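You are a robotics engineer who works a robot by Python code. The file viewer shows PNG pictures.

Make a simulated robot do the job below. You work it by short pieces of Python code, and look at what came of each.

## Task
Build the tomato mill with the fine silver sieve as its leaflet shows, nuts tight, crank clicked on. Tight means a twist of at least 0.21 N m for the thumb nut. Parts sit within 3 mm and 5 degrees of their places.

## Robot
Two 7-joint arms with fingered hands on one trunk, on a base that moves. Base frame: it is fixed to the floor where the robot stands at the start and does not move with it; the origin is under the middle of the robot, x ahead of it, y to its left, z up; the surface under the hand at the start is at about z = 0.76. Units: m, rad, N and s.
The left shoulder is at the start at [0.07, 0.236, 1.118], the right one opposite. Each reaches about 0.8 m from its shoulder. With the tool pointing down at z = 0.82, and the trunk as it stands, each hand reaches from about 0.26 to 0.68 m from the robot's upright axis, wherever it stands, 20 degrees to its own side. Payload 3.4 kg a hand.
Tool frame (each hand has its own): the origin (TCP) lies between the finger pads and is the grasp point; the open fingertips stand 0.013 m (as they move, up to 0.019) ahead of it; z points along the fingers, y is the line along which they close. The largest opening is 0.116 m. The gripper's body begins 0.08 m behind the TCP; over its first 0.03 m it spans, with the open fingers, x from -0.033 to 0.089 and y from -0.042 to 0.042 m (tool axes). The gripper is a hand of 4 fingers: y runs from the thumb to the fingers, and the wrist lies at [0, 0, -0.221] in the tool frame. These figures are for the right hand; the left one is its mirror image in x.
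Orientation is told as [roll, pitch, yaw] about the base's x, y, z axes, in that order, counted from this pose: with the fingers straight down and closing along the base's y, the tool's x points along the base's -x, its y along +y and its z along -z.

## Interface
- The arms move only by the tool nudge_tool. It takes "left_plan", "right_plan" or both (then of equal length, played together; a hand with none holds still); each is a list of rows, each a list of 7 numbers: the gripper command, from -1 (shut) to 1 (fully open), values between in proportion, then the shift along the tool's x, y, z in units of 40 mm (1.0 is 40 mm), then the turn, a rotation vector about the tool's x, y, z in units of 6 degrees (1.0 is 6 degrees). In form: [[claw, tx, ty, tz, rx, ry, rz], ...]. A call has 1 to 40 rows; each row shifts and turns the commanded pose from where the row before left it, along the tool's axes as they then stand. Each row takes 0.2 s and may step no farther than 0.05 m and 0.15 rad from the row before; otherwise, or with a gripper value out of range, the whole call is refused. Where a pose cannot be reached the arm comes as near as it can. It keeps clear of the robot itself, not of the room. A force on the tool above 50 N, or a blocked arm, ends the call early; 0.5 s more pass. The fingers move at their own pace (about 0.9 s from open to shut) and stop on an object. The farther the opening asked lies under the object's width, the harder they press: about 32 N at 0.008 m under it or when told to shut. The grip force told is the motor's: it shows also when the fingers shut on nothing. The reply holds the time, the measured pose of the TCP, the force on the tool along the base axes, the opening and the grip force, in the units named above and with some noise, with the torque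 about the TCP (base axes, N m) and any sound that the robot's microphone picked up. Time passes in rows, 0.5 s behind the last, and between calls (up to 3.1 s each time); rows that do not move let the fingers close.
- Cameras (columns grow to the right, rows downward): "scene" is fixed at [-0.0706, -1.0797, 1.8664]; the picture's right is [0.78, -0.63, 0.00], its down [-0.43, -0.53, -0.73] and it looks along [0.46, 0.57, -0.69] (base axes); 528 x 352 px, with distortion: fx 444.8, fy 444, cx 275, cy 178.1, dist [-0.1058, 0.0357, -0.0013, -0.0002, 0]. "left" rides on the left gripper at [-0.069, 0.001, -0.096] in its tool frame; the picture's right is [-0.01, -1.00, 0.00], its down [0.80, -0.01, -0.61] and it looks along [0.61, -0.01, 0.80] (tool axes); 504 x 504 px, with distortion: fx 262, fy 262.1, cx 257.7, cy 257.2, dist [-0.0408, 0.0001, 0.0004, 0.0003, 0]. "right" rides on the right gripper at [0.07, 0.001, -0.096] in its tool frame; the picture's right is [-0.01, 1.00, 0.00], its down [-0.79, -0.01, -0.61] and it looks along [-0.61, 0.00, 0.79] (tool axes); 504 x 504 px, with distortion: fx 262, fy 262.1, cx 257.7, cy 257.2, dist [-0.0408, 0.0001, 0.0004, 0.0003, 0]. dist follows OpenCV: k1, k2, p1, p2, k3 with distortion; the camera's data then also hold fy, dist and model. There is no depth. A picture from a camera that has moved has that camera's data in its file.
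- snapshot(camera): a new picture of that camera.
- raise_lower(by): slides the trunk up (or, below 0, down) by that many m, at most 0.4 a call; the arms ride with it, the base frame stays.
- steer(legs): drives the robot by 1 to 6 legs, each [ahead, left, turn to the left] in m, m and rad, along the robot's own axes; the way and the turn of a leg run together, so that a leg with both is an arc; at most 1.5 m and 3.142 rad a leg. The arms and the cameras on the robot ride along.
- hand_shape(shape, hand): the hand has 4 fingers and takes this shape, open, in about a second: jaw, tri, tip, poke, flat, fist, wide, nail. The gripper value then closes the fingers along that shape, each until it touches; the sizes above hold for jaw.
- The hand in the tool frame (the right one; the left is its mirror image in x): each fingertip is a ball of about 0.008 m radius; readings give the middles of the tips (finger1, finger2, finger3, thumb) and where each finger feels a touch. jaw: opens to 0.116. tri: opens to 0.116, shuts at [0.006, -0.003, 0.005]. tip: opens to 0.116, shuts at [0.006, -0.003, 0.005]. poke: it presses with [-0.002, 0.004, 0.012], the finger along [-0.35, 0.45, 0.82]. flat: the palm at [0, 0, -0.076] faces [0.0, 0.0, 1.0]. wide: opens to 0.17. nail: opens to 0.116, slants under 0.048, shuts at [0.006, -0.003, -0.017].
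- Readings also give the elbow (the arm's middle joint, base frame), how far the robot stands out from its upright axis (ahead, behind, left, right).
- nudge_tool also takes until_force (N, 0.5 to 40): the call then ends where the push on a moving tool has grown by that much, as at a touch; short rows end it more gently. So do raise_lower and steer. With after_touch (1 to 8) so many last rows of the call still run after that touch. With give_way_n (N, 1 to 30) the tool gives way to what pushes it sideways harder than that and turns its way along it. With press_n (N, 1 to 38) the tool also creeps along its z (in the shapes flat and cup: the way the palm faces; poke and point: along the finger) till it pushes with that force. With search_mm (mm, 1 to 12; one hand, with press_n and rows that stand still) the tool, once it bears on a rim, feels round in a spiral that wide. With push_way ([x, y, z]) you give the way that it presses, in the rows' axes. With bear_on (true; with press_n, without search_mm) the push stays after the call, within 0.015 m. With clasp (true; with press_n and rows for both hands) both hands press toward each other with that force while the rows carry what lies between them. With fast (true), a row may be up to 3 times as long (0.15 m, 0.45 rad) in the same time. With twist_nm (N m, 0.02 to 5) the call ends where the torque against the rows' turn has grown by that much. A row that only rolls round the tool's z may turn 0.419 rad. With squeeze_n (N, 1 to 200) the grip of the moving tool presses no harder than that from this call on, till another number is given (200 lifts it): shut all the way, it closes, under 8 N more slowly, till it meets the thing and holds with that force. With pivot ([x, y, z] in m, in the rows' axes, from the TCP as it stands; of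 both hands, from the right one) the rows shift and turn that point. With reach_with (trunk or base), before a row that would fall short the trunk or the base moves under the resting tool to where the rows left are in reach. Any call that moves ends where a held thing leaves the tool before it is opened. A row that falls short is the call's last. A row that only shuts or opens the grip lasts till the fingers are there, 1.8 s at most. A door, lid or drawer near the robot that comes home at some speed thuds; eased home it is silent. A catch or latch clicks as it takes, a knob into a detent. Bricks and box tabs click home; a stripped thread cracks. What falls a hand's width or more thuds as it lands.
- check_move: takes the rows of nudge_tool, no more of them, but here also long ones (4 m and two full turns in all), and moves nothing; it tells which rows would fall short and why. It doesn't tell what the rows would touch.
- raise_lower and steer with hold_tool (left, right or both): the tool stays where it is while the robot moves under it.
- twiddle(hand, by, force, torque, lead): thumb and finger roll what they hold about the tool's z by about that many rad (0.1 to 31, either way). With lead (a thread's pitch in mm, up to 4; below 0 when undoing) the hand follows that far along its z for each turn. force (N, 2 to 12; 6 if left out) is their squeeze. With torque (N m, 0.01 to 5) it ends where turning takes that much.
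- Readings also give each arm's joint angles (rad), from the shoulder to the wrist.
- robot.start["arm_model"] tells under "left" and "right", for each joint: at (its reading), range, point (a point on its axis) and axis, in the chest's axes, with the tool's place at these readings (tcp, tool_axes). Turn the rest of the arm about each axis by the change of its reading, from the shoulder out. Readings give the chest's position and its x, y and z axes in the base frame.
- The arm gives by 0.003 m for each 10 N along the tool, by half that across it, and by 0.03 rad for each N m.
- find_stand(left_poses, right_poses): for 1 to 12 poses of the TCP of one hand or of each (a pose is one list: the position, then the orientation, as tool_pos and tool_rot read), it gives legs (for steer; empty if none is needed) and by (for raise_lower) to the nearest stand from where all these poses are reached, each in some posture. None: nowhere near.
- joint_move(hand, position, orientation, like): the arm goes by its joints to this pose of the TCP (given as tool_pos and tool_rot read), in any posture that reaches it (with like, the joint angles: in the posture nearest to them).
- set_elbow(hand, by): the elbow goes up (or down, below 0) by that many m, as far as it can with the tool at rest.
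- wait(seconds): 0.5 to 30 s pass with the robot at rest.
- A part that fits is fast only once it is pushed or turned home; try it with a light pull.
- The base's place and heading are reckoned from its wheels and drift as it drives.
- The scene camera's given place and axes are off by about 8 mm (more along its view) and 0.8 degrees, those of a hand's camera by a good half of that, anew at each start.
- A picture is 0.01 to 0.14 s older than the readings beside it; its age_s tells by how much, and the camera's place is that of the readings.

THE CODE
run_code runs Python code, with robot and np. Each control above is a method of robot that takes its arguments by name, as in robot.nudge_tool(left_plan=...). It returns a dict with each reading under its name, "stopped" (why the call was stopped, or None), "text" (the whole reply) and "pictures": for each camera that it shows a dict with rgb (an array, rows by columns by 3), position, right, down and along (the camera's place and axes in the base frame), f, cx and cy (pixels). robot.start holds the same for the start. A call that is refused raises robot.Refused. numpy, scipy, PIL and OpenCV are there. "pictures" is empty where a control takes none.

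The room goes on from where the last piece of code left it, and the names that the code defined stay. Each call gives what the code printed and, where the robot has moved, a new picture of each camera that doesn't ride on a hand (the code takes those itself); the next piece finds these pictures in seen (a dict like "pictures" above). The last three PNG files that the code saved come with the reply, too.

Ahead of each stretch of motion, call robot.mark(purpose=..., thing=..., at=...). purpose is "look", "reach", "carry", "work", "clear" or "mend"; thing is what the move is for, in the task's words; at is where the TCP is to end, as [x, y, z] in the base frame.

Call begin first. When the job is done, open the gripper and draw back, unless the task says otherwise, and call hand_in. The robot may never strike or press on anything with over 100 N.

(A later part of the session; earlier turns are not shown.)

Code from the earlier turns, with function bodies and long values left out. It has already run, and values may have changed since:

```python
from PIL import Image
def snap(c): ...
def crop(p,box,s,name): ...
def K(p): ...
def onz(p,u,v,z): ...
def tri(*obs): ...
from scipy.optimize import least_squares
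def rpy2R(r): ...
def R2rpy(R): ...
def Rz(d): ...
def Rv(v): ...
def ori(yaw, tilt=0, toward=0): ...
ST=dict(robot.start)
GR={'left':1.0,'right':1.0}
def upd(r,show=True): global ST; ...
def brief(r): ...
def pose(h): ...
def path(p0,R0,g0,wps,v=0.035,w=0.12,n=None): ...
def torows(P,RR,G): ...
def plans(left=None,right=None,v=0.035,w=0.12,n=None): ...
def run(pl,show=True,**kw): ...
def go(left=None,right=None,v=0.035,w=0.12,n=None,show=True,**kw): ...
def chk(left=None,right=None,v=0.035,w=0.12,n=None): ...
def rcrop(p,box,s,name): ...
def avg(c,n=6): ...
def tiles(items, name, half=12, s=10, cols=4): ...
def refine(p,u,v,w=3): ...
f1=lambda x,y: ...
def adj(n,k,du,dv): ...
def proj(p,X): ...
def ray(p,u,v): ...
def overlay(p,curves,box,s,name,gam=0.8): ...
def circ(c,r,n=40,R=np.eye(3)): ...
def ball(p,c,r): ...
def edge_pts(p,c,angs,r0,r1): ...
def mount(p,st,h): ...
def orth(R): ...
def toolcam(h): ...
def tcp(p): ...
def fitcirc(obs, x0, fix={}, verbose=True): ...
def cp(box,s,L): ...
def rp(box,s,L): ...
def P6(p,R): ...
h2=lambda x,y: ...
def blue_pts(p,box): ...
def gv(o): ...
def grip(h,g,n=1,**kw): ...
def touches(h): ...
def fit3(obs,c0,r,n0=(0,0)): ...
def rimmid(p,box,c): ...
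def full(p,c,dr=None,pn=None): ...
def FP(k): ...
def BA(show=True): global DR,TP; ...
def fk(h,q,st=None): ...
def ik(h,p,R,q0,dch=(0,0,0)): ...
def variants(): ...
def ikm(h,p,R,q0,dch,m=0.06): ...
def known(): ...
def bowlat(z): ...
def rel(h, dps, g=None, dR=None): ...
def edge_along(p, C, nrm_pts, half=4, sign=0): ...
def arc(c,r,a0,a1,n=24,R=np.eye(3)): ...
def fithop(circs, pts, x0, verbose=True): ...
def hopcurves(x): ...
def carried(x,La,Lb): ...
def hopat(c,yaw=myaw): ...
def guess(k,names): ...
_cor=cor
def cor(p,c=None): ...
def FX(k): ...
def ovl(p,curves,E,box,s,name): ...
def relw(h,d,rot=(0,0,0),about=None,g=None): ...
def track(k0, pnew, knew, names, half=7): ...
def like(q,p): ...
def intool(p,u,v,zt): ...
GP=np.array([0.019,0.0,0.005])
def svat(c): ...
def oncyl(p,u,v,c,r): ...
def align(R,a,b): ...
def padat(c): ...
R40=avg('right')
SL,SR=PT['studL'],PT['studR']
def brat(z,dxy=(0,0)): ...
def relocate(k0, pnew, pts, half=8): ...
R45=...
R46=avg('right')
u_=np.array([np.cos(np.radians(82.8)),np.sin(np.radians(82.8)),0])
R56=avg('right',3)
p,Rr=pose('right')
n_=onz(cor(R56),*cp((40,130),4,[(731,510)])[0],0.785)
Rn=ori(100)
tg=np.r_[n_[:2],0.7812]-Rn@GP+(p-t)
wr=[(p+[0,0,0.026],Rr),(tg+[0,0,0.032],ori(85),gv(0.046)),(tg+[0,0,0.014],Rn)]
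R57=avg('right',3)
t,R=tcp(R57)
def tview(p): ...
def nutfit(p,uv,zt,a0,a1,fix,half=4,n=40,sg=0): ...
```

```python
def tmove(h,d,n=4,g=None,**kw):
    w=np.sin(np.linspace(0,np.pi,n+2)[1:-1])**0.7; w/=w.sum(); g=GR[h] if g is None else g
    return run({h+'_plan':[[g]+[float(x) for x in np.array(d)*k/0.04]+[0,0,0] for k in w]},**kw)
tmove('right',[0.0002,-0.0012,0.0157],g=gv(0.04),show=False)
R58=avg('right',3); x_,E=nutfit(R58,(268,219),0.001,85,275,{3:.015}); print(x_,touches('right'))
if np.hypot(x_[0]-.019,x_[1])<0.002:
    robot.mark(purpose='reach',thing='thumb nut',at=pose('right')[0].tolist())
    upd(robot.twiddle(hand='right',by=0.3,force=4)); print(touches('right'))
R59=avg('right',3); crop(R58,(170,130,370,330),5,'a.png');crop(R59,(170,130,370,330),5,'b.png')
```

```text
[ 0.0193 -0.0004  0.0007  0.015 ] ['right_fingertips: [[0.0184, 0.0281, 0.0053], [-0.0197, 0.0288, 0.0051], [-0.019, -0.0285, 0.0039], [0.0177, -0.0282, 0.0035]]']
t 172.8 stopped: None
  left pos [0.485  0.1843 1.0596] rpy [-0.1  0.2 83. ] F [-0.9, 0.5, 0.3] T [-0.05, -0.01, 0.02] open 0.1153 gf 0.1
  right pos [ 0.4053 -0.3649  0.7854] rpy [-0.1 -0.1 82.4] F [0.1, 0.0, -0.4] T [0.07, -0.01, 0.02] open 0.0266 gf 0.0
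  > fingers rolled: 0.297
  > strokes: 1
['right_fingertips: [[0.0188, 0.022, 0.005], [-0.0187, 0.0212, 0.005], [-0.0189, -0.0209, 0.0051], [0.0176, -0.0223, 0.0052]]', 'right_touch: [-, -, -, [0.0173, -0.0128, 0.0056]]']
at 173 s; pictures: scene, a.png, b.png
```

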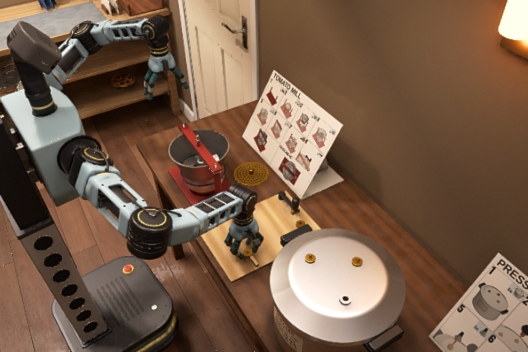

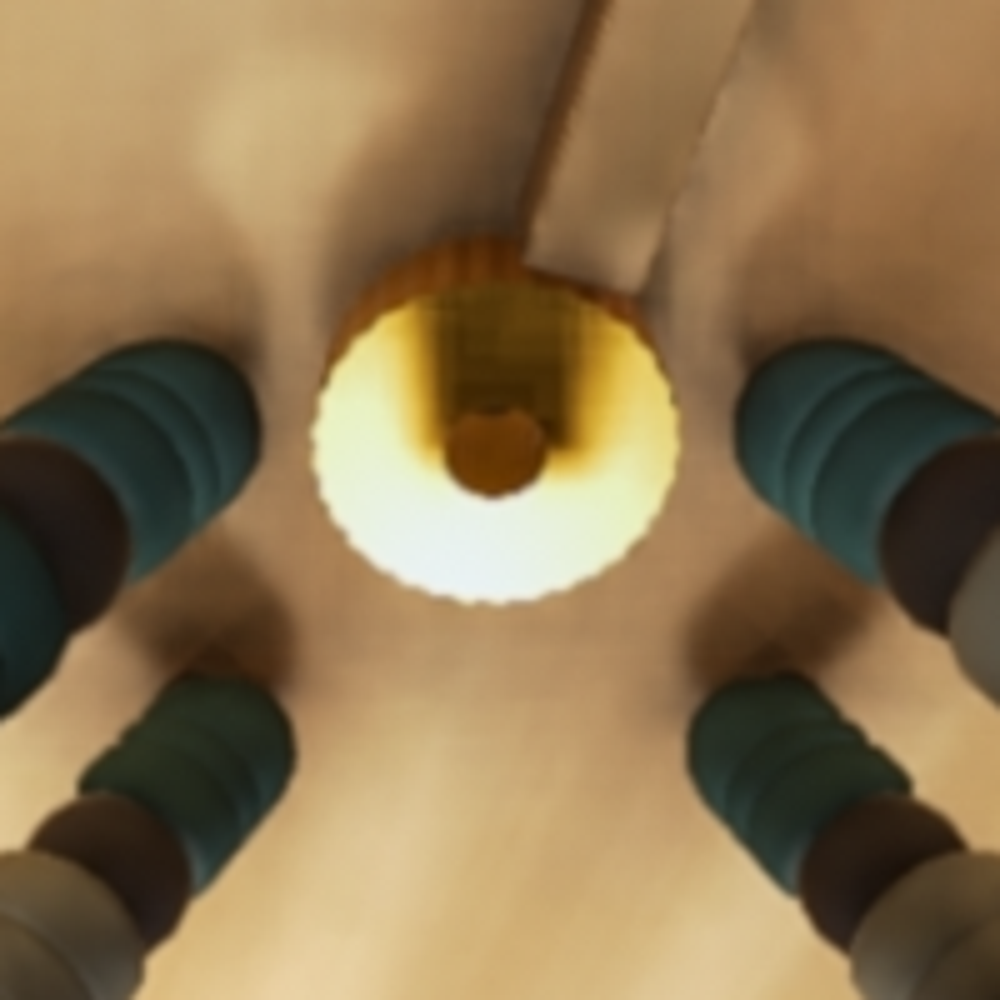

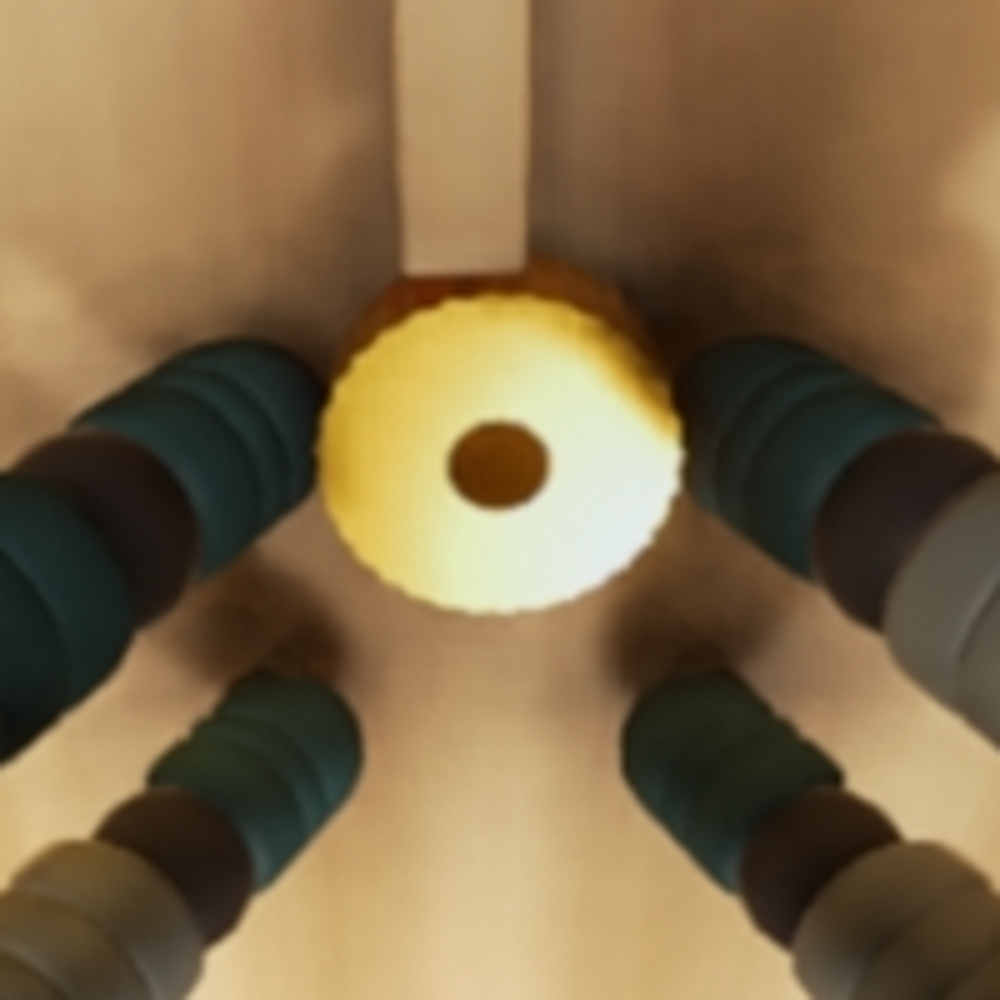

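```python
GR['right']=gv(0.027)
x_,E=nutfit(R59,(269,222),0.001,100,260,{3:.015}); print(x_)
grip('right',-1,n=4,squeeze_n=20); print(touches('right'))
p,R=pose('right')
robot.mark(purpose='carry',thing='thumb nut',at=[SR[0],SR[1],0.985])
go(right=[(p+[0,0.003,0.035],R)],v=0.014); print(touches('right'))
R60=avg('right',3); crop(R60,(170,130,370,330),5,'a.png')
```

```text
[ 0.019  -0.0001 -0.0004  0.015 ]
t 174.5 stopped: None
  left pos [0.485  0.1842 1.0596] rpy [-0.1  0.2 83. ] F [-0.5, 0.1, -0.1] T [0.01, 0.01, -0.01] open 0.1153 gf 0.1
  right pos [ 0.4052 -0.3649  0.7851] rpy [-0.1 -0.1 82.4] F [0.7, 0.7, -0.9] T [0.02, 0.0, 0.0] open 0.0171 gf 20.3
  > right joints allow a turn about the tool's z of: [2.618, -3.316]
['right_fingertips: [[0.0194, 0.0179, 0.0036], [-0.0194, 0.0051, 0.0045], [-0.0193, -0.0045, 0.0044], [0.0181, -0.0207, 0.0039]]', 'right_touch: [[0.0184, 0.0143, 0.0039], -, -, [0.0179, -0.0153, 0.0038]]']
t 175.9 stopped: None
  left pos [0.485  0.1842 1.0596] rpy [-0.1  0.2 83. ] F [-0.7, -0.6, -0.2] T [0.03, -0.01, 0.01] open 0.1153 gf 0.1
  right pos [ 0.4052 -0.3628  0.8205] rpy [-0.1 -0.1 82.4] F [0.1, -0.6, -0.6] T [0.02, -0.01, 0.02] open 0.0175 gf 20.1
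  > right joints allow a turn about the tool's z of: [2.443, -3.316]
['right_fingertips: [[0.0194, 0.0179, 0.0036], [-0.0186, 0.0056, 0.0036], [-0.0188, -0.0049, 0.0027], [0.0177, -0.0197, 0.0039]]', 'right_touch: [[0.0186, 0.0133, 0.0033], -, -, [0.0184, -0.014, 0.0038]]']
at 176 s; pictures: scene, a.png
```

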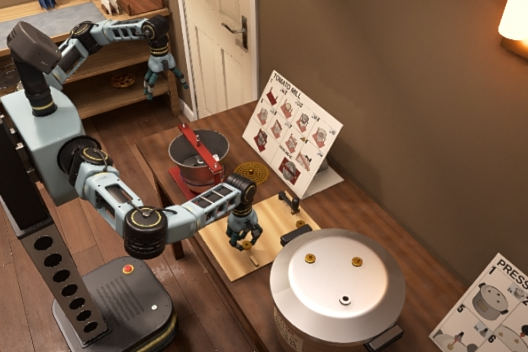

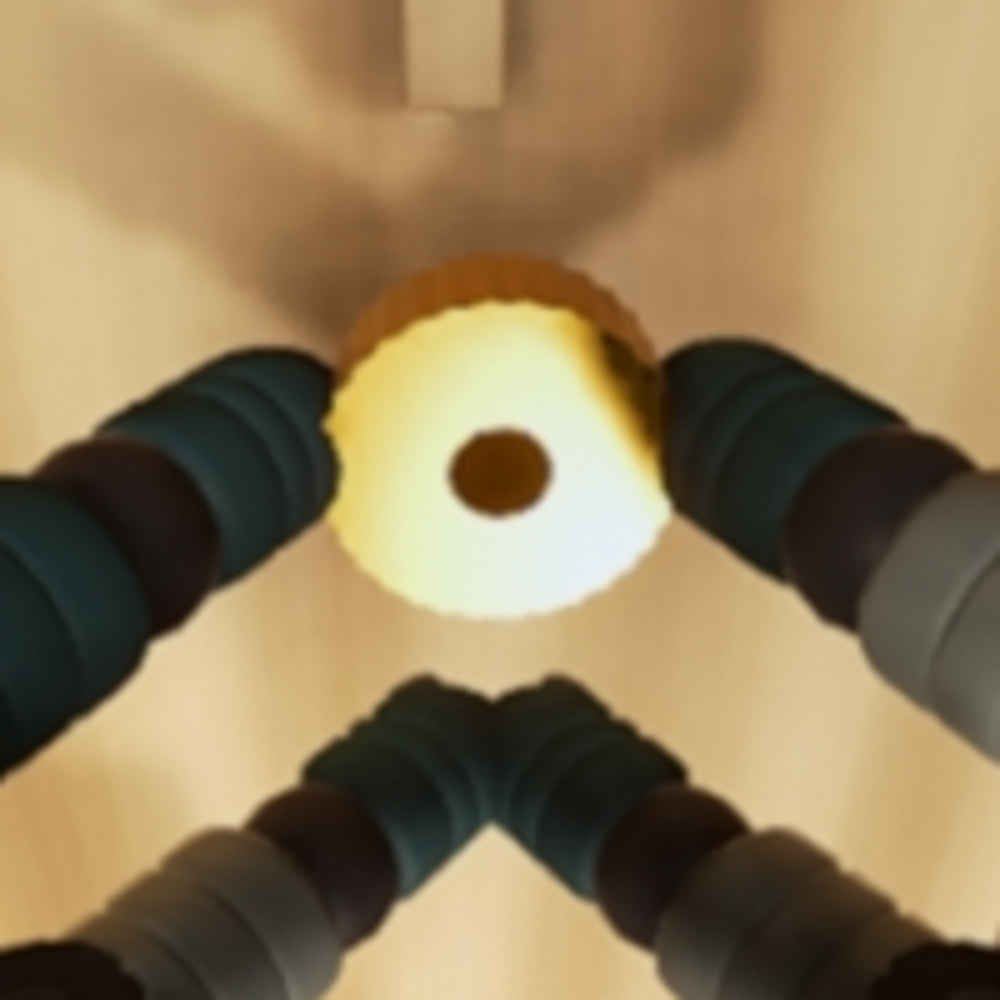

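```python
NP=intool(R60,*cp((170,130),5,[(500,472)])[0],-0.0007); print(NP)
def nutat(c,yaw): R=ori(yaw); return (np.array(c)-R@NP,R)
wr=[nutat([0.415,-0.35,0.93],110),nutat([0.44,-0.24,1.015],150),nutat([SR[0],SR[1],1.022],178)]
r=chk(right=wr,v=0.03)
if 'every row' in r['text']:
    go(right=wr,v=0.03); print(ST['right_joint angles'],touches('right'))
    R61=avg('right',4);L61=avg('left',4); t,R=tcp(R61)
    overlay(R61,[[t+R@(NP+[0,0,z]) for z in np.arange(0,.07,.005)],[SR]],(170,100,370,300),5,'a.png');crop(L61,(220,360,305,440),10,'b.png')
```

```text
[ 0.0185 -0.     -0.0007]
18 rows: every row is in reach
right fingertips at the last pose, as now bent (base frame): [[0.45, -0.181, 1.016], [0.413, -0.166, 1.017], [0.413, -0.156, 1.017], [0.451, -0.143, 1.016]]
t 180.2 stopped: None
  left pos [0.485  0.1845 1.0597] rpy [-0.1  0.3 83. ] F [-0.3, 0.2, -1.4] T [0.0, 0.04, -0.01] open 0.1153 gf 0.1
  right pos [ 0.4317 -0.1619  1.0199] rpy [ -0.1   0.  177.8] F [-0.4, 0.4, -0.6] T [0.01, 0.0, 0.02] open 0.0176 gf 20.7
  > right joints allow a turn about the tool's z of: [3.491, -2.269]
[1.6, 1.122, -1.199, 2.025, -1.379, 1.92, -0.592] ['right_fingertips: [[0.0194, 0.0179, 0.0036], [-0.0186, 0.0056, 0.0036], [-0.0188, -0.0049, 0.0027], [0.0177, -0.0197, 0.0039]]', 'right_touch: [[0.0192, 0.0141, 0.0048], -, -, [0.0184, -0.0129, 0.0041]]']
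at 180 s; pictures: scene, a.png, b.png
```

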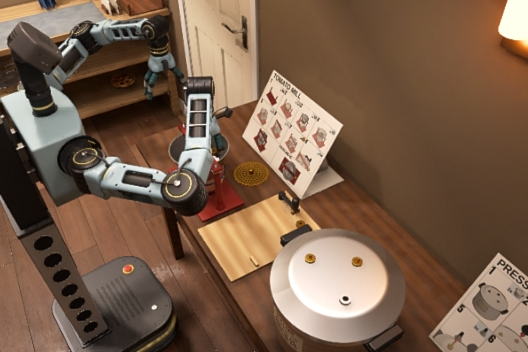

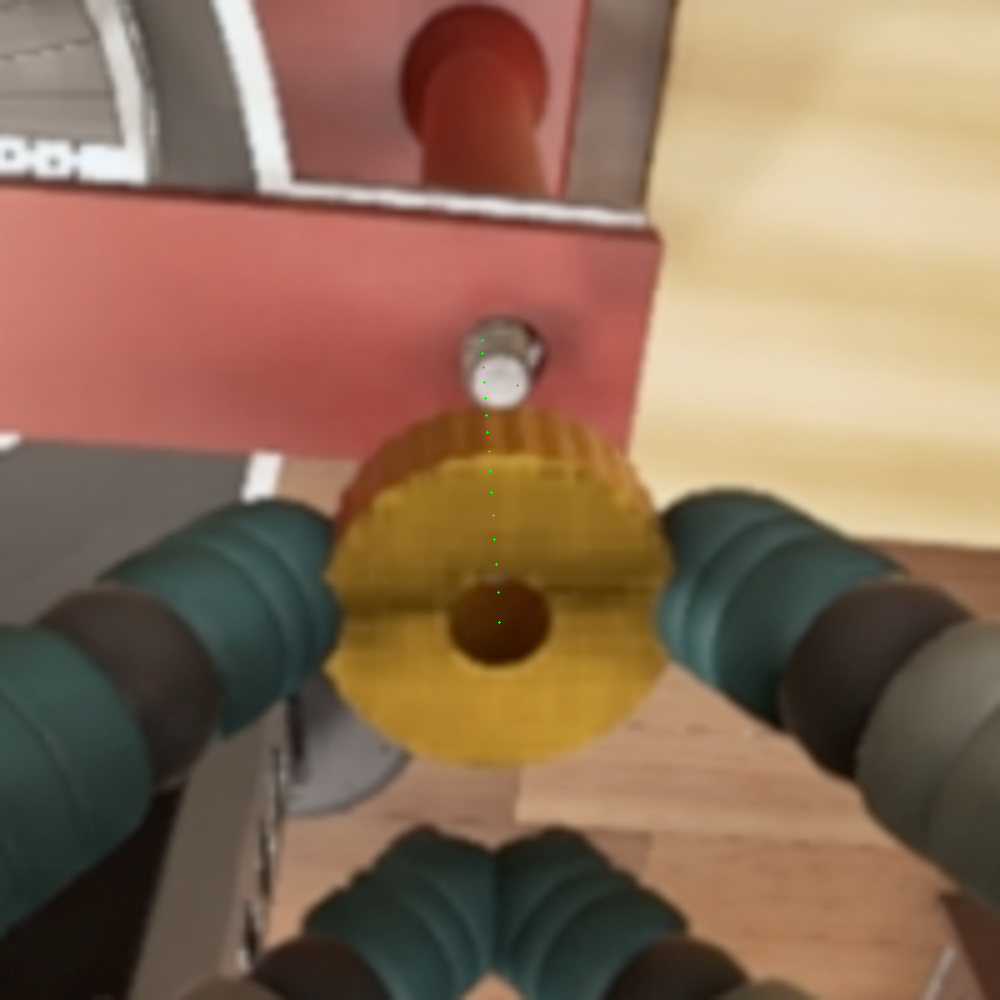

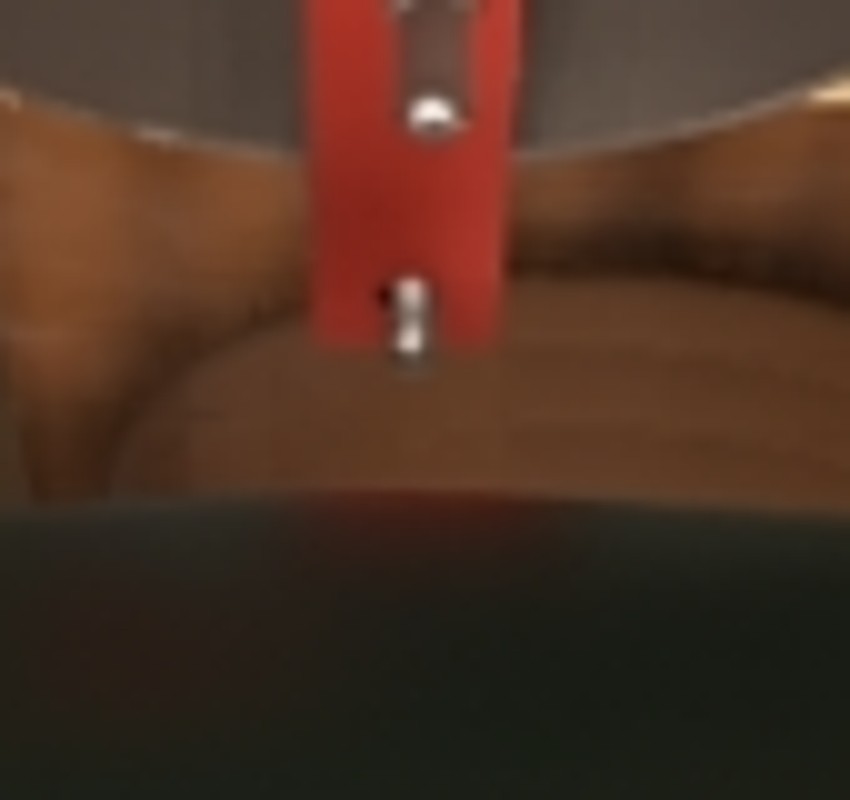

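```python
B=((170,100),5)
def width_z(p,e1,e2,w):
    best=None
    for zt in np.arange(0.0,0.09,0.0005):
        A=[intool(p,*u,zt) for u in e1]; C=intool(p,*e2,zt); d=(A[1]-A[0]); d/=np.linalg.norm(d)
        ww=np.linalg.norm(np.cross(C-A[0],d))
        if best is None or abs(ww-w)<best[0]: best=(abs(ww-w),zt)
    return best[1]
B0=((140,0),2.5); e=cp(*B0,[(229,20),(245,480),(447,480)]); A=[intool(R40,*u,-0.001) for u in e]; d=A[1]-A[0]; d/=np.linalg.norm(d); BW=np.linalg.norm(np.cross(A[2]-A[0],d)); print('bridge width',BW)
zb=width_z(R61,cp(*B,[(10,191),(640,231)]),cp(*B,[(260,453)])[0],BW); print('bridge z_t',zb,'tcp',t,'->',t[2]-zb)
s_t=intool(R61,*cp(*B,[(499.5,381)])[0],t[2]-0.9685); print(s_t,s_t-NP, t+R@s_t)
def turn_rows(ang,n,g,dz=0,dxy=(0,0)):
    # eased turn about the tool's z (rad, + is clockwise from above); shift given in the starting tool axes
    w=np.minimum(1,np.minimum(np.arange(n)+1,n-np.arange(n))/2.5); w=w/w.sum(); rows=[]; a=0
    for k in w:
        d=Rv([0,0,-a])@np.array([dxy[0]*k,dxy[1]*k,dz*k])/0.04
        rows.append([float(g),*[float(x) for x in d],0,0,float(ang*k/np.radians(6))]); a+=ang*k
    return rows
rows=turn_rows(-np.radians(112),9,-1,0,(s_t-NP)[:2])
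print(robot.check_move(right_plan=rows,pivot=NP.tolist())['text'] if False else '')
try:
    run({'right_plan':rows},pivot=NP.tolist())
    R62=avg('right',4); t,R=tcp(R62)
    overlay(R62,[[t+R@(NP+[0,0,z]) for z in np.arange(0,.07,.005)]],(170,100,370,300),5,'a.png')
except robot.Refused as e: print('refused',e)
```

```text
bridge width 0.03052012327406588
bridge z_t 0.066 tcp [ 0.4317 -0.1599  1.0207] -> 0.9546798844812252
[0.0195 0.0016 0.0522] [0.001  0.0016 0.0529] [ 0.451  -0.162   0.9685]

refused row 2 steps farther than a row can; nothing moved
at 180 s; pictures: scene
```

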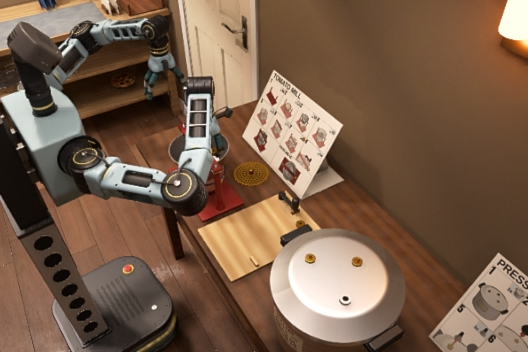

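```python
rows=turn_rows(-np.radians(112),16,-1,0,(s_t-NP)[:2])
run({'right_plan':rows},pivot=NP.tolist())
R62=avg('right',4); t,R=tcp(R62)
overlay(R62,[[t+R@(NP+[0,0,z]) for z in np.arange(0,.07,.005)]],(170,100,370,300),5,'a.png')
```

```text
t 183.9 stopped: None
  left pos [0.485  0.1845 1.0596] rpy [-0.1  0.3 83. ] F [0.5, -1.2, 0.0] T [-0.03, 0.02, -0.05] open 0.1153 gf 0.1
  right pos [ 0.4583 -0.1799  1.0209] rpy [ -0.3   0.  -70.1] F [0.1, -0.2, -0.5] T [-0.02, -0.02, 0.01] open 0.017 gf 20.1
  > right joints allow a turn about the tool's z of: [5.585, -0.349]
at 184 s; pictures: scene, a.png
```

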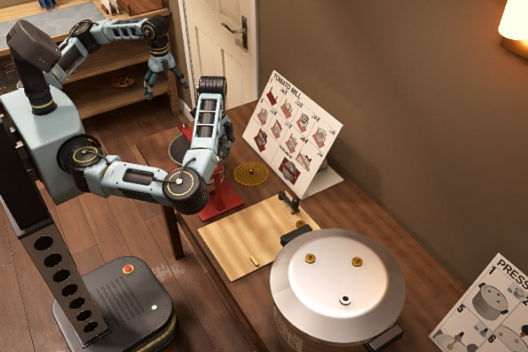

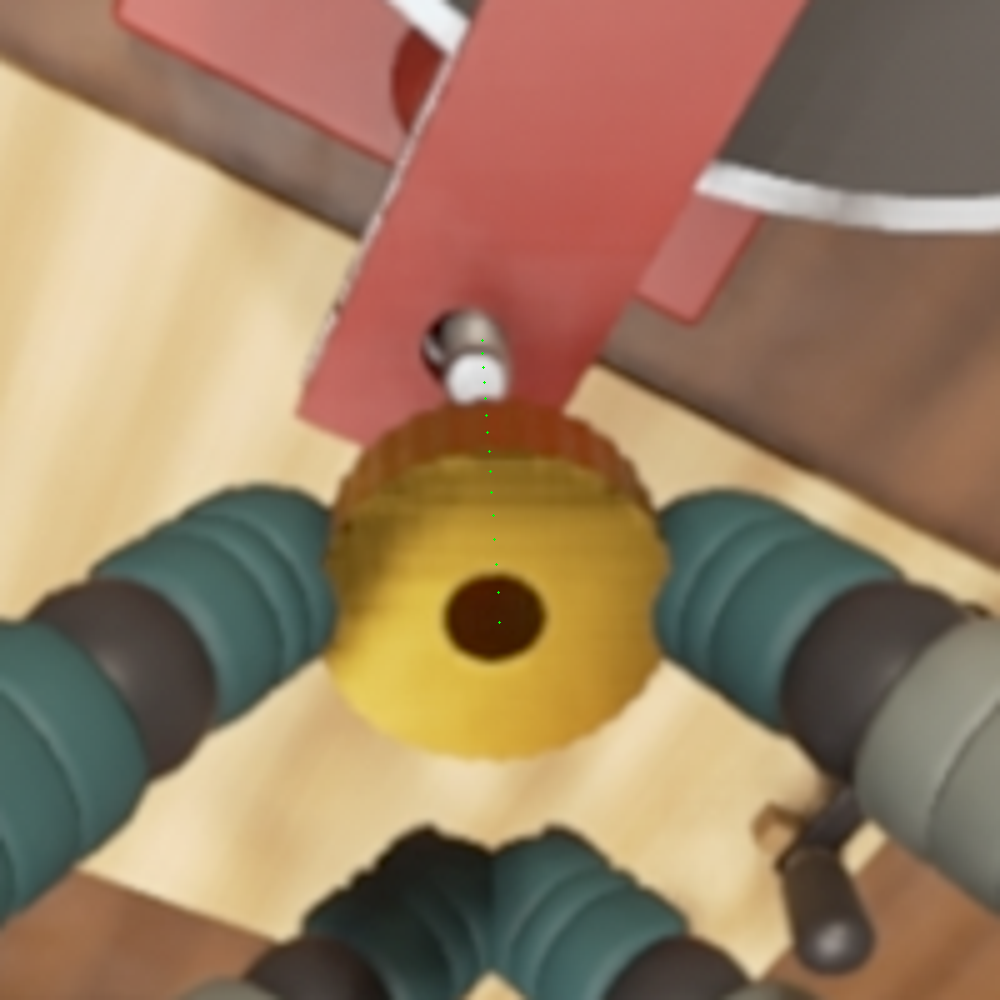

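```python
def nutpose(p,c0,verbose=True,name=None):
    # top circle, lower knurl edge and hole; frame of tview
    q=tview(p); x=np.r_[c0[0],-c0[1],-c0[2],0,0.]
    for it in range(4):
        R=Rv([x[3],x[4],0]); c=x[:3]; sets=[]
        for r,dz,a0,a1,n,half in ((.015,0,125,235,16,3),(.015,0,-55,55,14,2.5),(.015,-.0100,-50,50,14,2.5),(.00415,0,0,340,18,2.5)):
            cc=c+R@[0,0,dz]; E=edge_along(q,arc(cc,r,a0,a1,n,R),arc(cc,r+.001,a0,a1,n,R),half,0)
            RY=[ray(q,*uv) for uv in E]; sets.append((np.array([a for a,b in RY]),np.array([b for a,b in RY]),r,dz,E))
        def res(y):
            R=Rv([y[3],y[4],0]); o=[]
            for O,D,r,dz,E in sets:
                oo=(O-y[:3])@R; d=D@R; X=oo+d*((dz-oo[:,2])/d[:,2])[:,None]; o+=list((np.hypot(X[:,0],X[:,1])-r)/0.00015)
            return np.r_[o,(y[2]+c0[2])/0.0006,y[3]/0.02]
        x=least_squares(res,x,loss='soft_l1',x_scale=[.001]*3+[.02]*2).x
    R=Rv([x[3],x[4],0]); F=np.diag([1.,-1,-1]); c=F@x[:3]; ax=F@(-R[:,2])
    if verbose: print('top',c,'axis',ax,'tilt',np.degrees(np.arccos(ax[2])).round(1),'bottom',c+ax*0.016)
    if name: ovl(q,[circ(x[:3],.015,40,R)],[e for s in sets for e in s[4]],(220,165,320,265),9,name)
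    return c,ax
for p_,nm in ((R59,None),(R60,None),(R61,'a.png'),(R62,'b.png')): nutpose(p_,[0.0187,0,-0.0005],name=nm)
s_t=intool(R62,*cp((170,100),5,[(477,379)])[0],0.0527); print('stud',s_t)
```

```text
top [ 0.0179 -0.0001  0.0011] axis [-0.0093  0.0111  0.9999] tilt 0.8 bottom [0.0178 0.0001 0.017 ]
top [0.0178 0.     0.0001] axis [ 0.0065 -0.0166  0.9998] tilt 1.0 bottom [ 0.0179 -0.0002  0.0161]
top [0.0175 0.     0.0006] axis [ 0.0073 -0.0419  0.9991] tilt 2.4 bottom [ 0.0177 -0.0007  0.0166]
top [ 0.018  -0.0004  0.0005] axis [ 0.0406 -0.0143  0.9991] tilt 2.5 bottom [ 0.0187 -0.0007  0.0165]
stud [ 0.0195 -0.001   0.0527]
at 184 s; pictures: a.png, b.png
```

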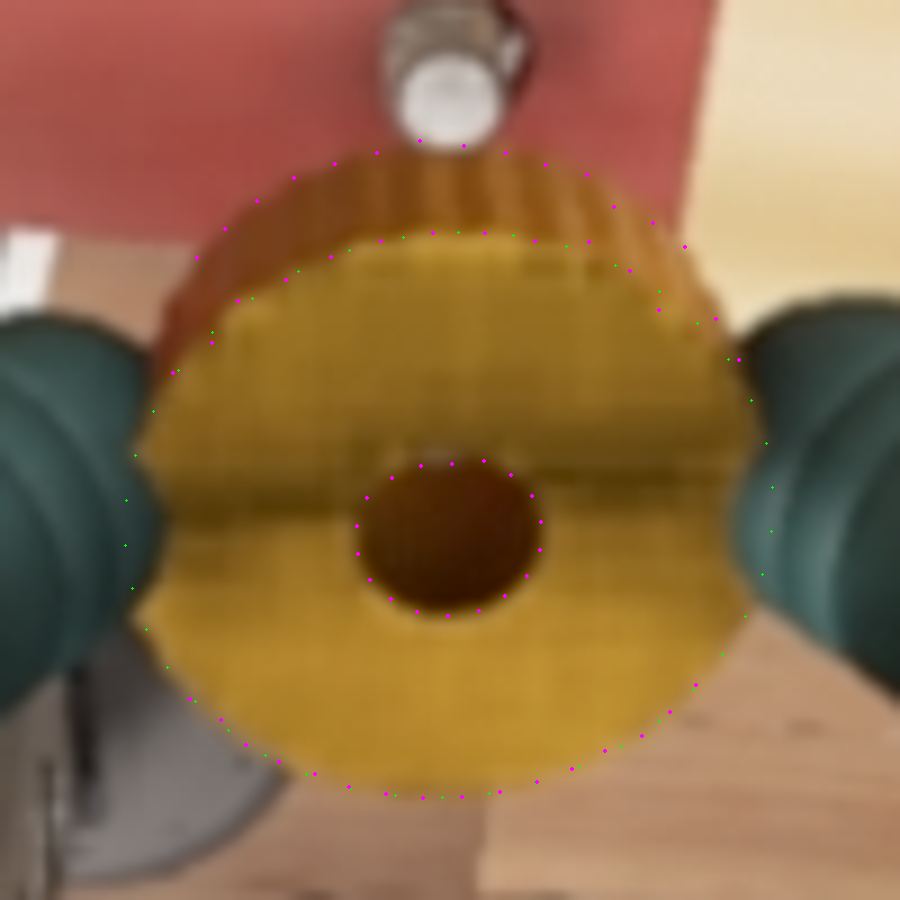

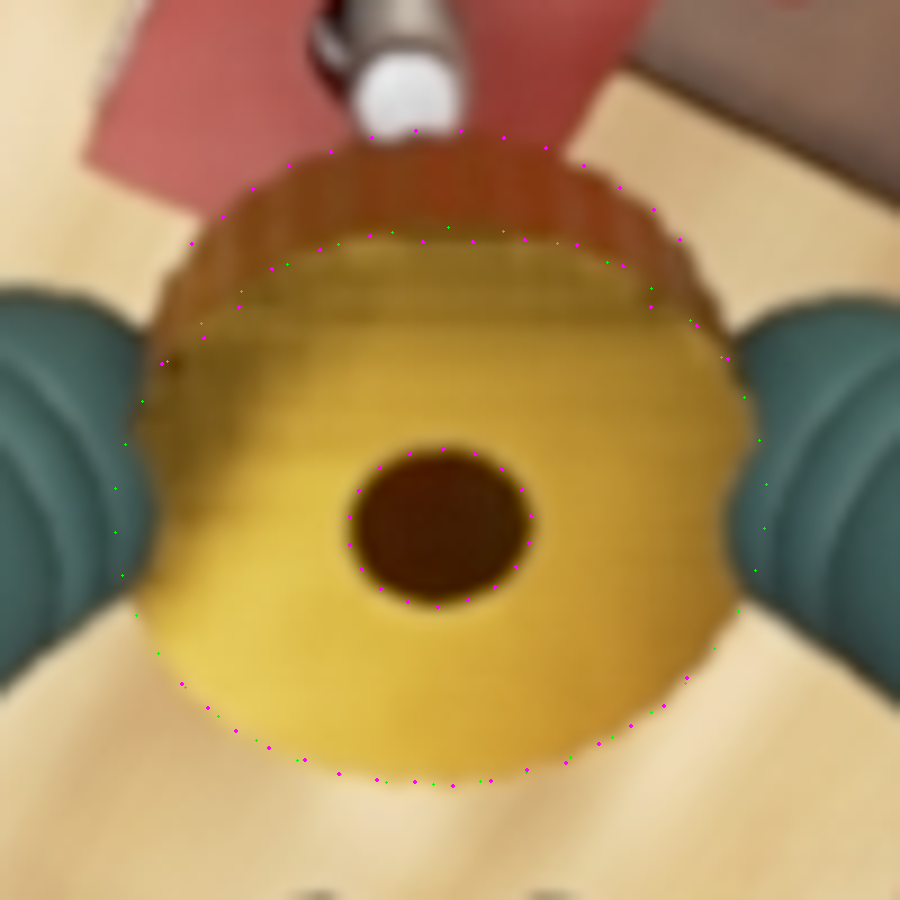

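```python
pr=avg('right',6); pl_=avg('left',4); sc=avg('scene',3)
Image.fromarray(pr['rgb']).resize((1008,1008),Image.BICUBIC).save('a.png')
Image.fromarray(pl_['rgb']).resize((1008,1008),Image.BICUBIC).save('b.png')
c,ax=nutpose(pr,[0.018,-0.0004,0.0005],name='c.png')
print(ST['text'])
```

```text
top [ 0.018  -0.0004  0.0006] axis [ 0.0383 -0.0157  0.9991] tilt 2.4 bottom [ 0.0186 -0.0007  0.0166]
clock: 183.9
left_tool_pos: [0.485, 0.1845, 1.0596]
left_tool_rot: [-0.001, 0.006, 1.449]
left_contact_force: [0.5, -1.2, 0.0]
left_ft_torque: [-0.03, 0.02, -0.05]
left_opening: 0.1153
left_gripper_force: 0.1
left_shape: jaw
left_fingertips: [[-0.0191, 0.066, 0.0046], [0.0187, 0.0661, 0.0046], [0.0198, -0.0662, 0.0045], [-0.0188, -0.0659, 0.005]]
left_joint angles: [1.883, 0.51, -1.478, 1.611, -1.283, 1.792, 1.023]
left_elbow: [0.3345, 0.4429, 1.2047]
right_tool_pos: [0.4583, -0.1799, 1.0209]
right_tool_rot: [-0.005, 0.0, -1.224]
right_contact_force: [0.1, -0.2, -0.5]
right_ft_torque: [-0.02, -0.02, 0.01]
right_opening: 0.017
right_gripper_force: 20.1
right_shape: tip
right_fingertips: [[0.0194, 0.0179, 0.0036], [-0.0186, 0.0056, 0.0036], [-0.0188, -0.0049, 0.0027], [0.0191, -0.0197, 0.0039]]
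right_touch: [[0.019, 0.0141, 0.0038], -, -, [0.0191, -0.015, 0.004]]
right_joint angles: [1.559, 1.101, -1.183, 1.913, -1.445, 1.93, -2.653]
right_elbow: [0.2455, -0.3693, 1.1315]
right joints allow a turn about the tool's z of: [5.585, -0.349]
trunk travel left (down, up): [-0.627, 0.313]
robot x, y, heading: [0.0257, 0.0986, 0.008]
stands out: [0.537, 0.263, 0.408, 0.54]
chest position: [0.0289, 0.0965, 1.1249]
chest axes: [[1.0, 0.0034, -0.0029], [-0.0034, 1.0, 0.0008], [0.0029, -0.0007, 1.0]]
at 184 s; pictures: a.png, b.png, c.png
```

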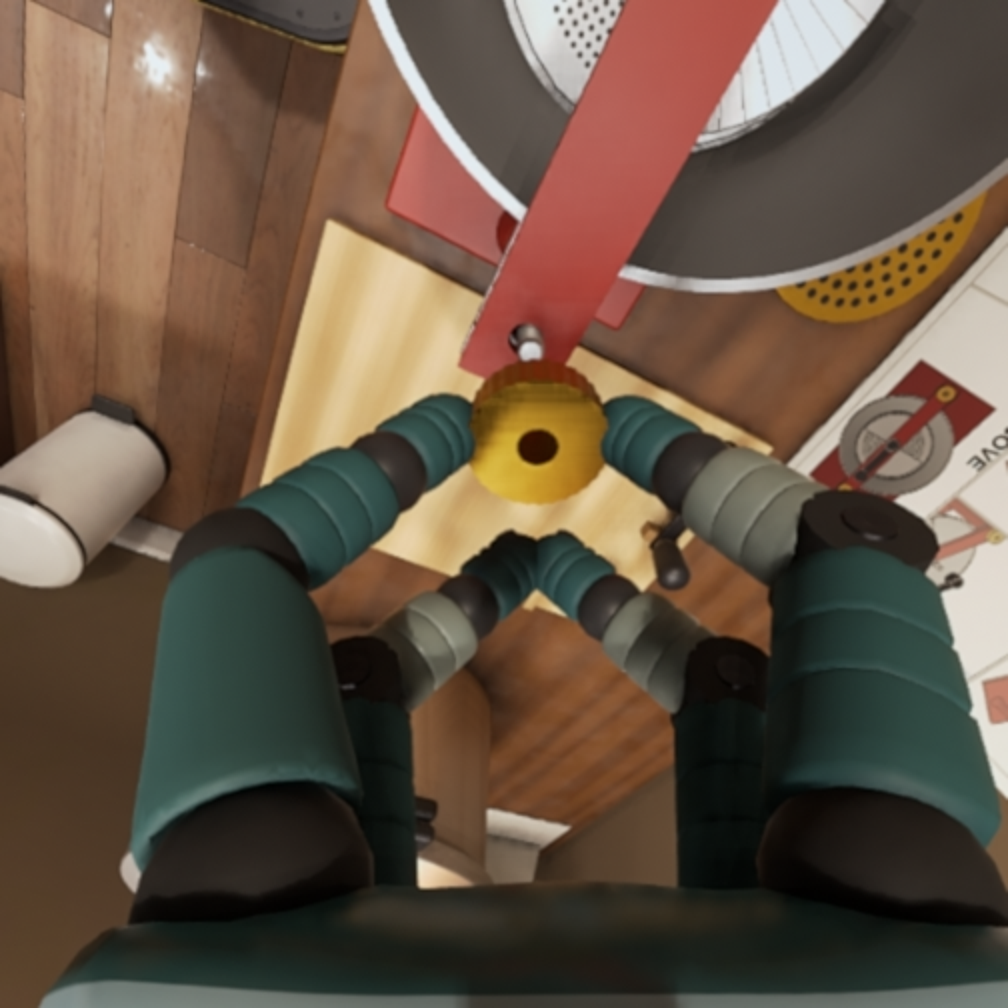

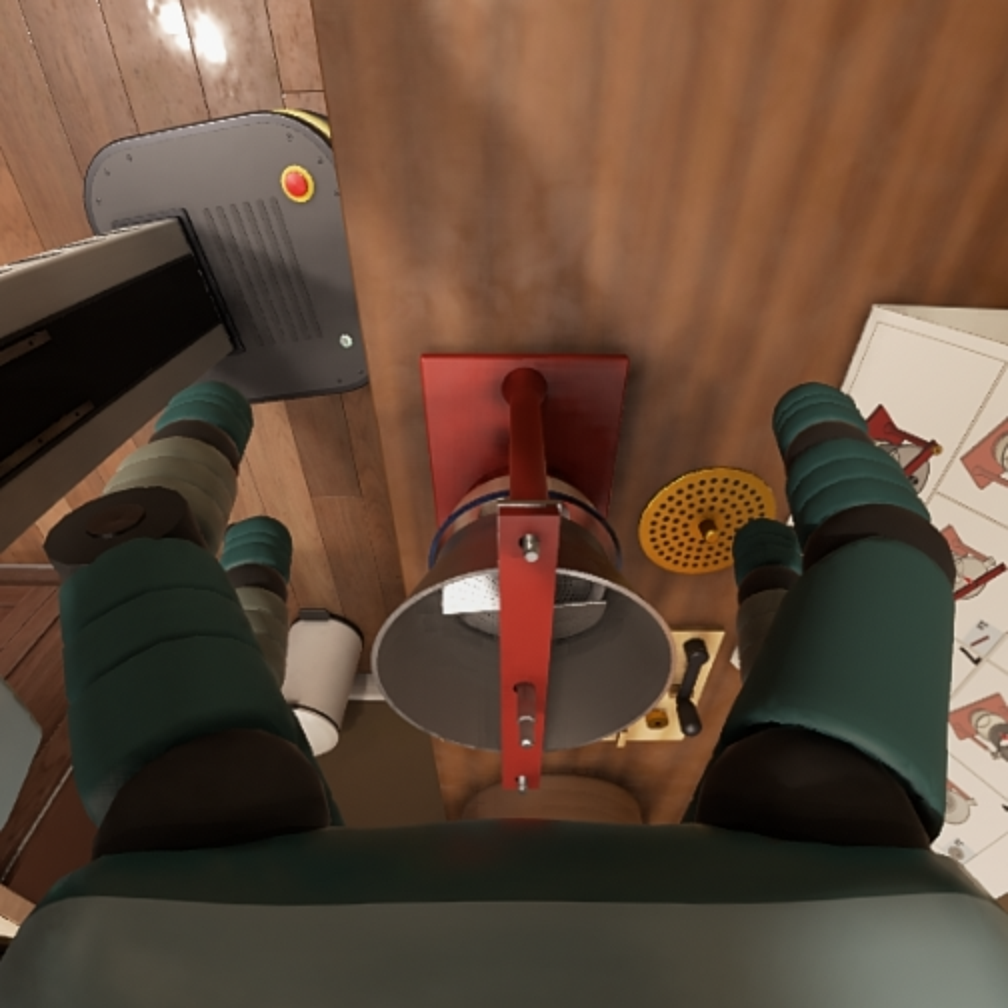

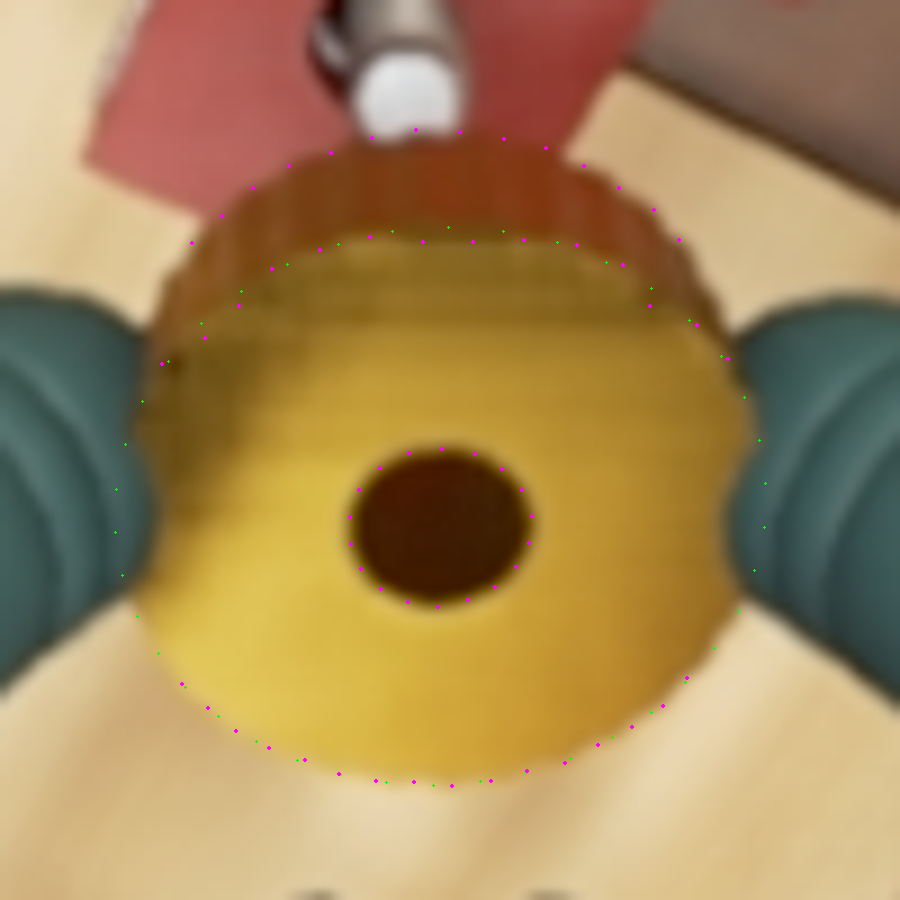

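```python
robot.mark(purpose='carry',thing='thumb nut',at=[0.4583,-0.1799,0.981])
dz=[.002,.004,.005,.005,.005,.004,.003,.002,.002]+[.001]*12
rows=[]
for i,d in enumerate(dz):
    k=d/0.021 if i<5 else 0
    rows.append([-1,0.0008*k/0.04,-0.0003*k/0.04,d/0.04,0,0,0])
r=run({'right_plan':rows},until_force=3)
print(r['stopped'])
pr=avg('right',6); pl_=avg('left',6)
crop(pr,(200,150,340,290),7,'a.png'); crop(pl_,(225,350,300,425),12,'b.png')
c,ax=nutpose(pr,[0.018,-0.0004,0.0005],name='c.png')
```

```text
t 188.4 stopped: None
  left pos [0.4851 0.1847 1.0596] rpy [-0.1  0.3 83. ] F [-0.6, 0.4, -0.5] T [-0.01, 0.03, -0.01] open 0.1153 gf 0.0
  right pos [ 0.4568 -0.18    0.9763] rpy [ -0.3   0.  -70.1] F [-0.6, 1.5, 0.0] T [0.0, -0.02, -0.01] open 0.017 gf 20.6
  > right joints allow a turn about the tool's z of: [5.585, -0.349]
None
top [ 0.0177 -0.0008  0.0005] axis [ 0.0361 -0.0006  0.9993] tilt 2.1 bottom [ 0.0183 -0.0009  0.0165]
at 188 s; pictures: scene, a.png, b.png, c.png
```

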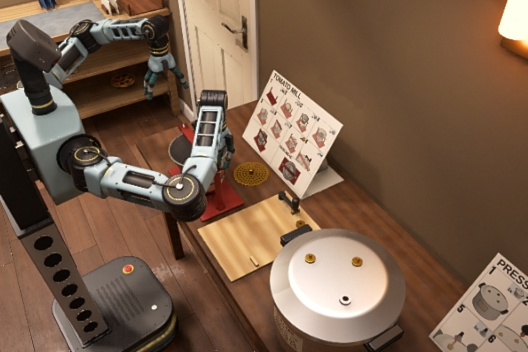

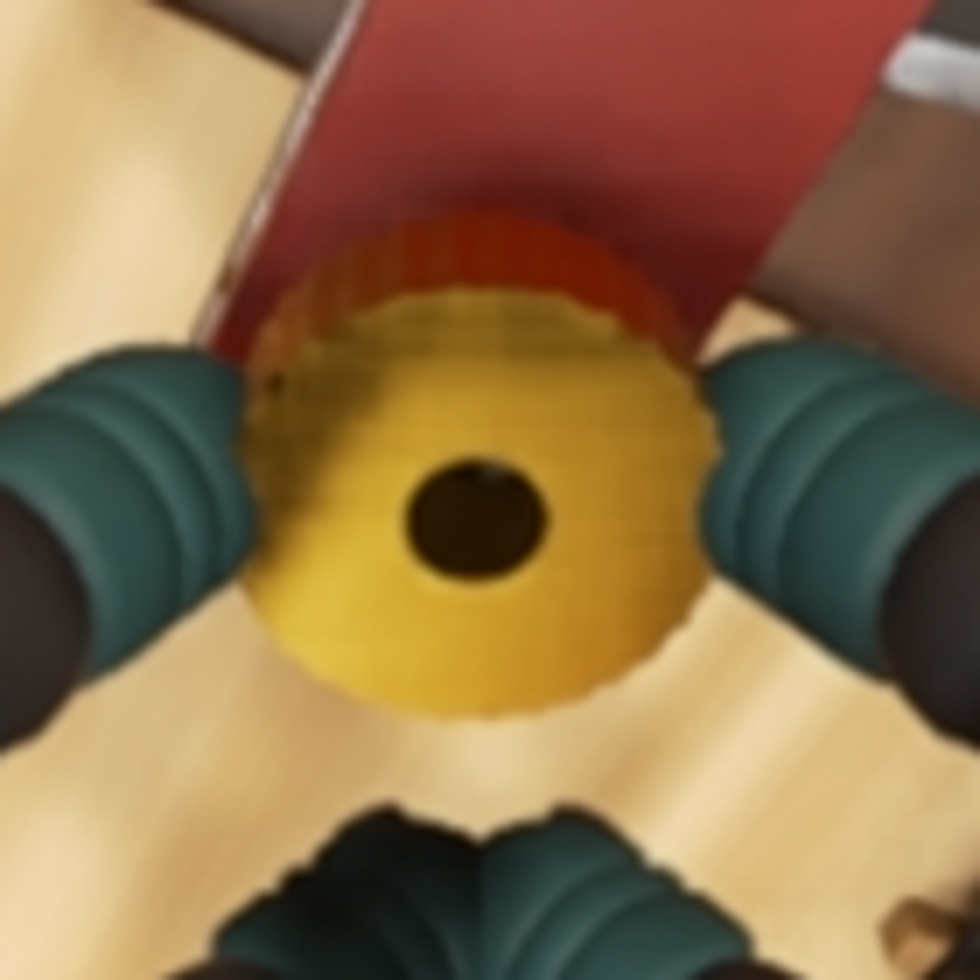

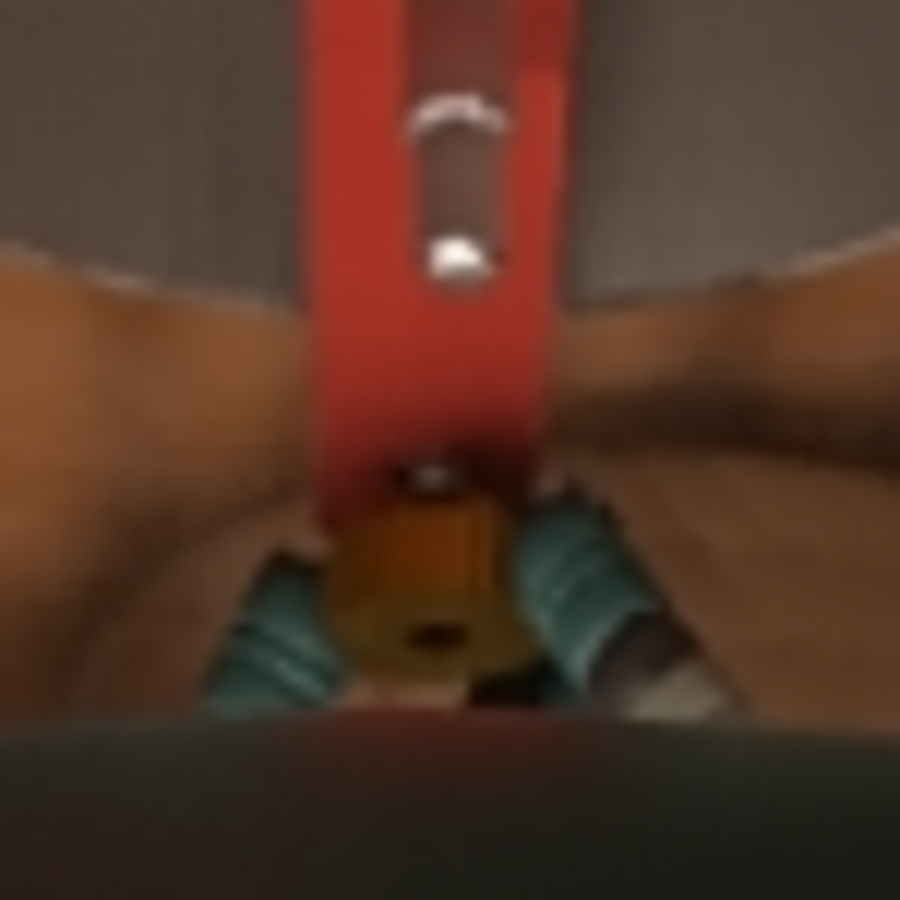

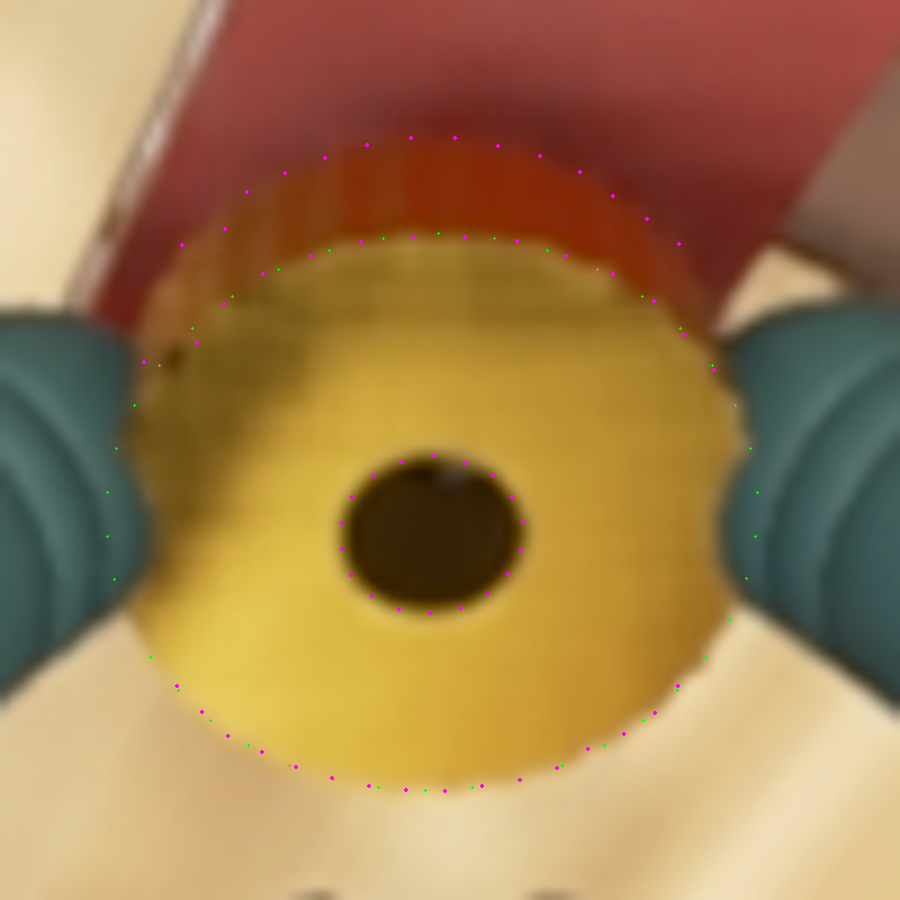

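```python
robot.mark(purpose='carry',thing='thumb nut',at=[0.457,-0.180,0.970])
rows=[[-1,0,0,0.0007/0.04,0,0,0]]*14
r=run({'right_plan':rows},until_force=3)
print(r['stopped'])
pr=avg('right',6); pl_=avg('left',6)
crop(pr,(200,150,340,290),7,'a.png'); crop(pl_,(225,350,300,425),12,'b.png')
c,ax=nutpose(pr,[0.018,-0.0004,0.0005],name='c.png'); print(touches('right'))
```

```text
t 189.2 stopped: stopped in row 1 (right hand): the force on the tool changed by as much as was asked; the commanded pose now lies on the row's line, as far along as the tool got
  left pos [0.4844 0.1853 1.0583] rpy [-0.1  0.3 83. ] F [-0.1, -0.8, 0.7] T [0.02, 0.01, -0.02] open 0.1153 gf 0.1
  right pos [ 0.4571 -0.1798  0.9761] rpy [ -0.3  -0.1 -70.1] F [0.9, 2.7, -1.4] T [0.0, -0.03, -0.05] open 0.017 gf 19.8
  > right joints allow a turn about the tool's z of: [5.585, -0.349]
  > stopped in row 1 (right hand): the force on the tool changed by as much as was asked; the commanded pose now lies on the row's line, as far along as the tool got
stopped in row 1 (right hand): the force on the tool changed by as much as was asked; the commanded pose now lies on the row's line, as far along as the tool got
top [ 0.018  -0.0007  0.0008] axis [-0.0014 -0.0006  1.    ] tilt 0.1 bottom [ 0.018  -0.0007  0.0168]
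['right_fingertips: [[0.0189, 0.0181, 0.004], [-0.0186, 0.0056, 0.0036], [-0.0188, -0.0049, 0.0027], [0.0178, -0.0196, 0.0039]]', 'right_touch: [[0.0188, 0.0134, 0.0041], -, -, [0.0174, -0.0143, 0.0037]]']
at 189 s; pictures: scene, a.png, b.png, c.png
```

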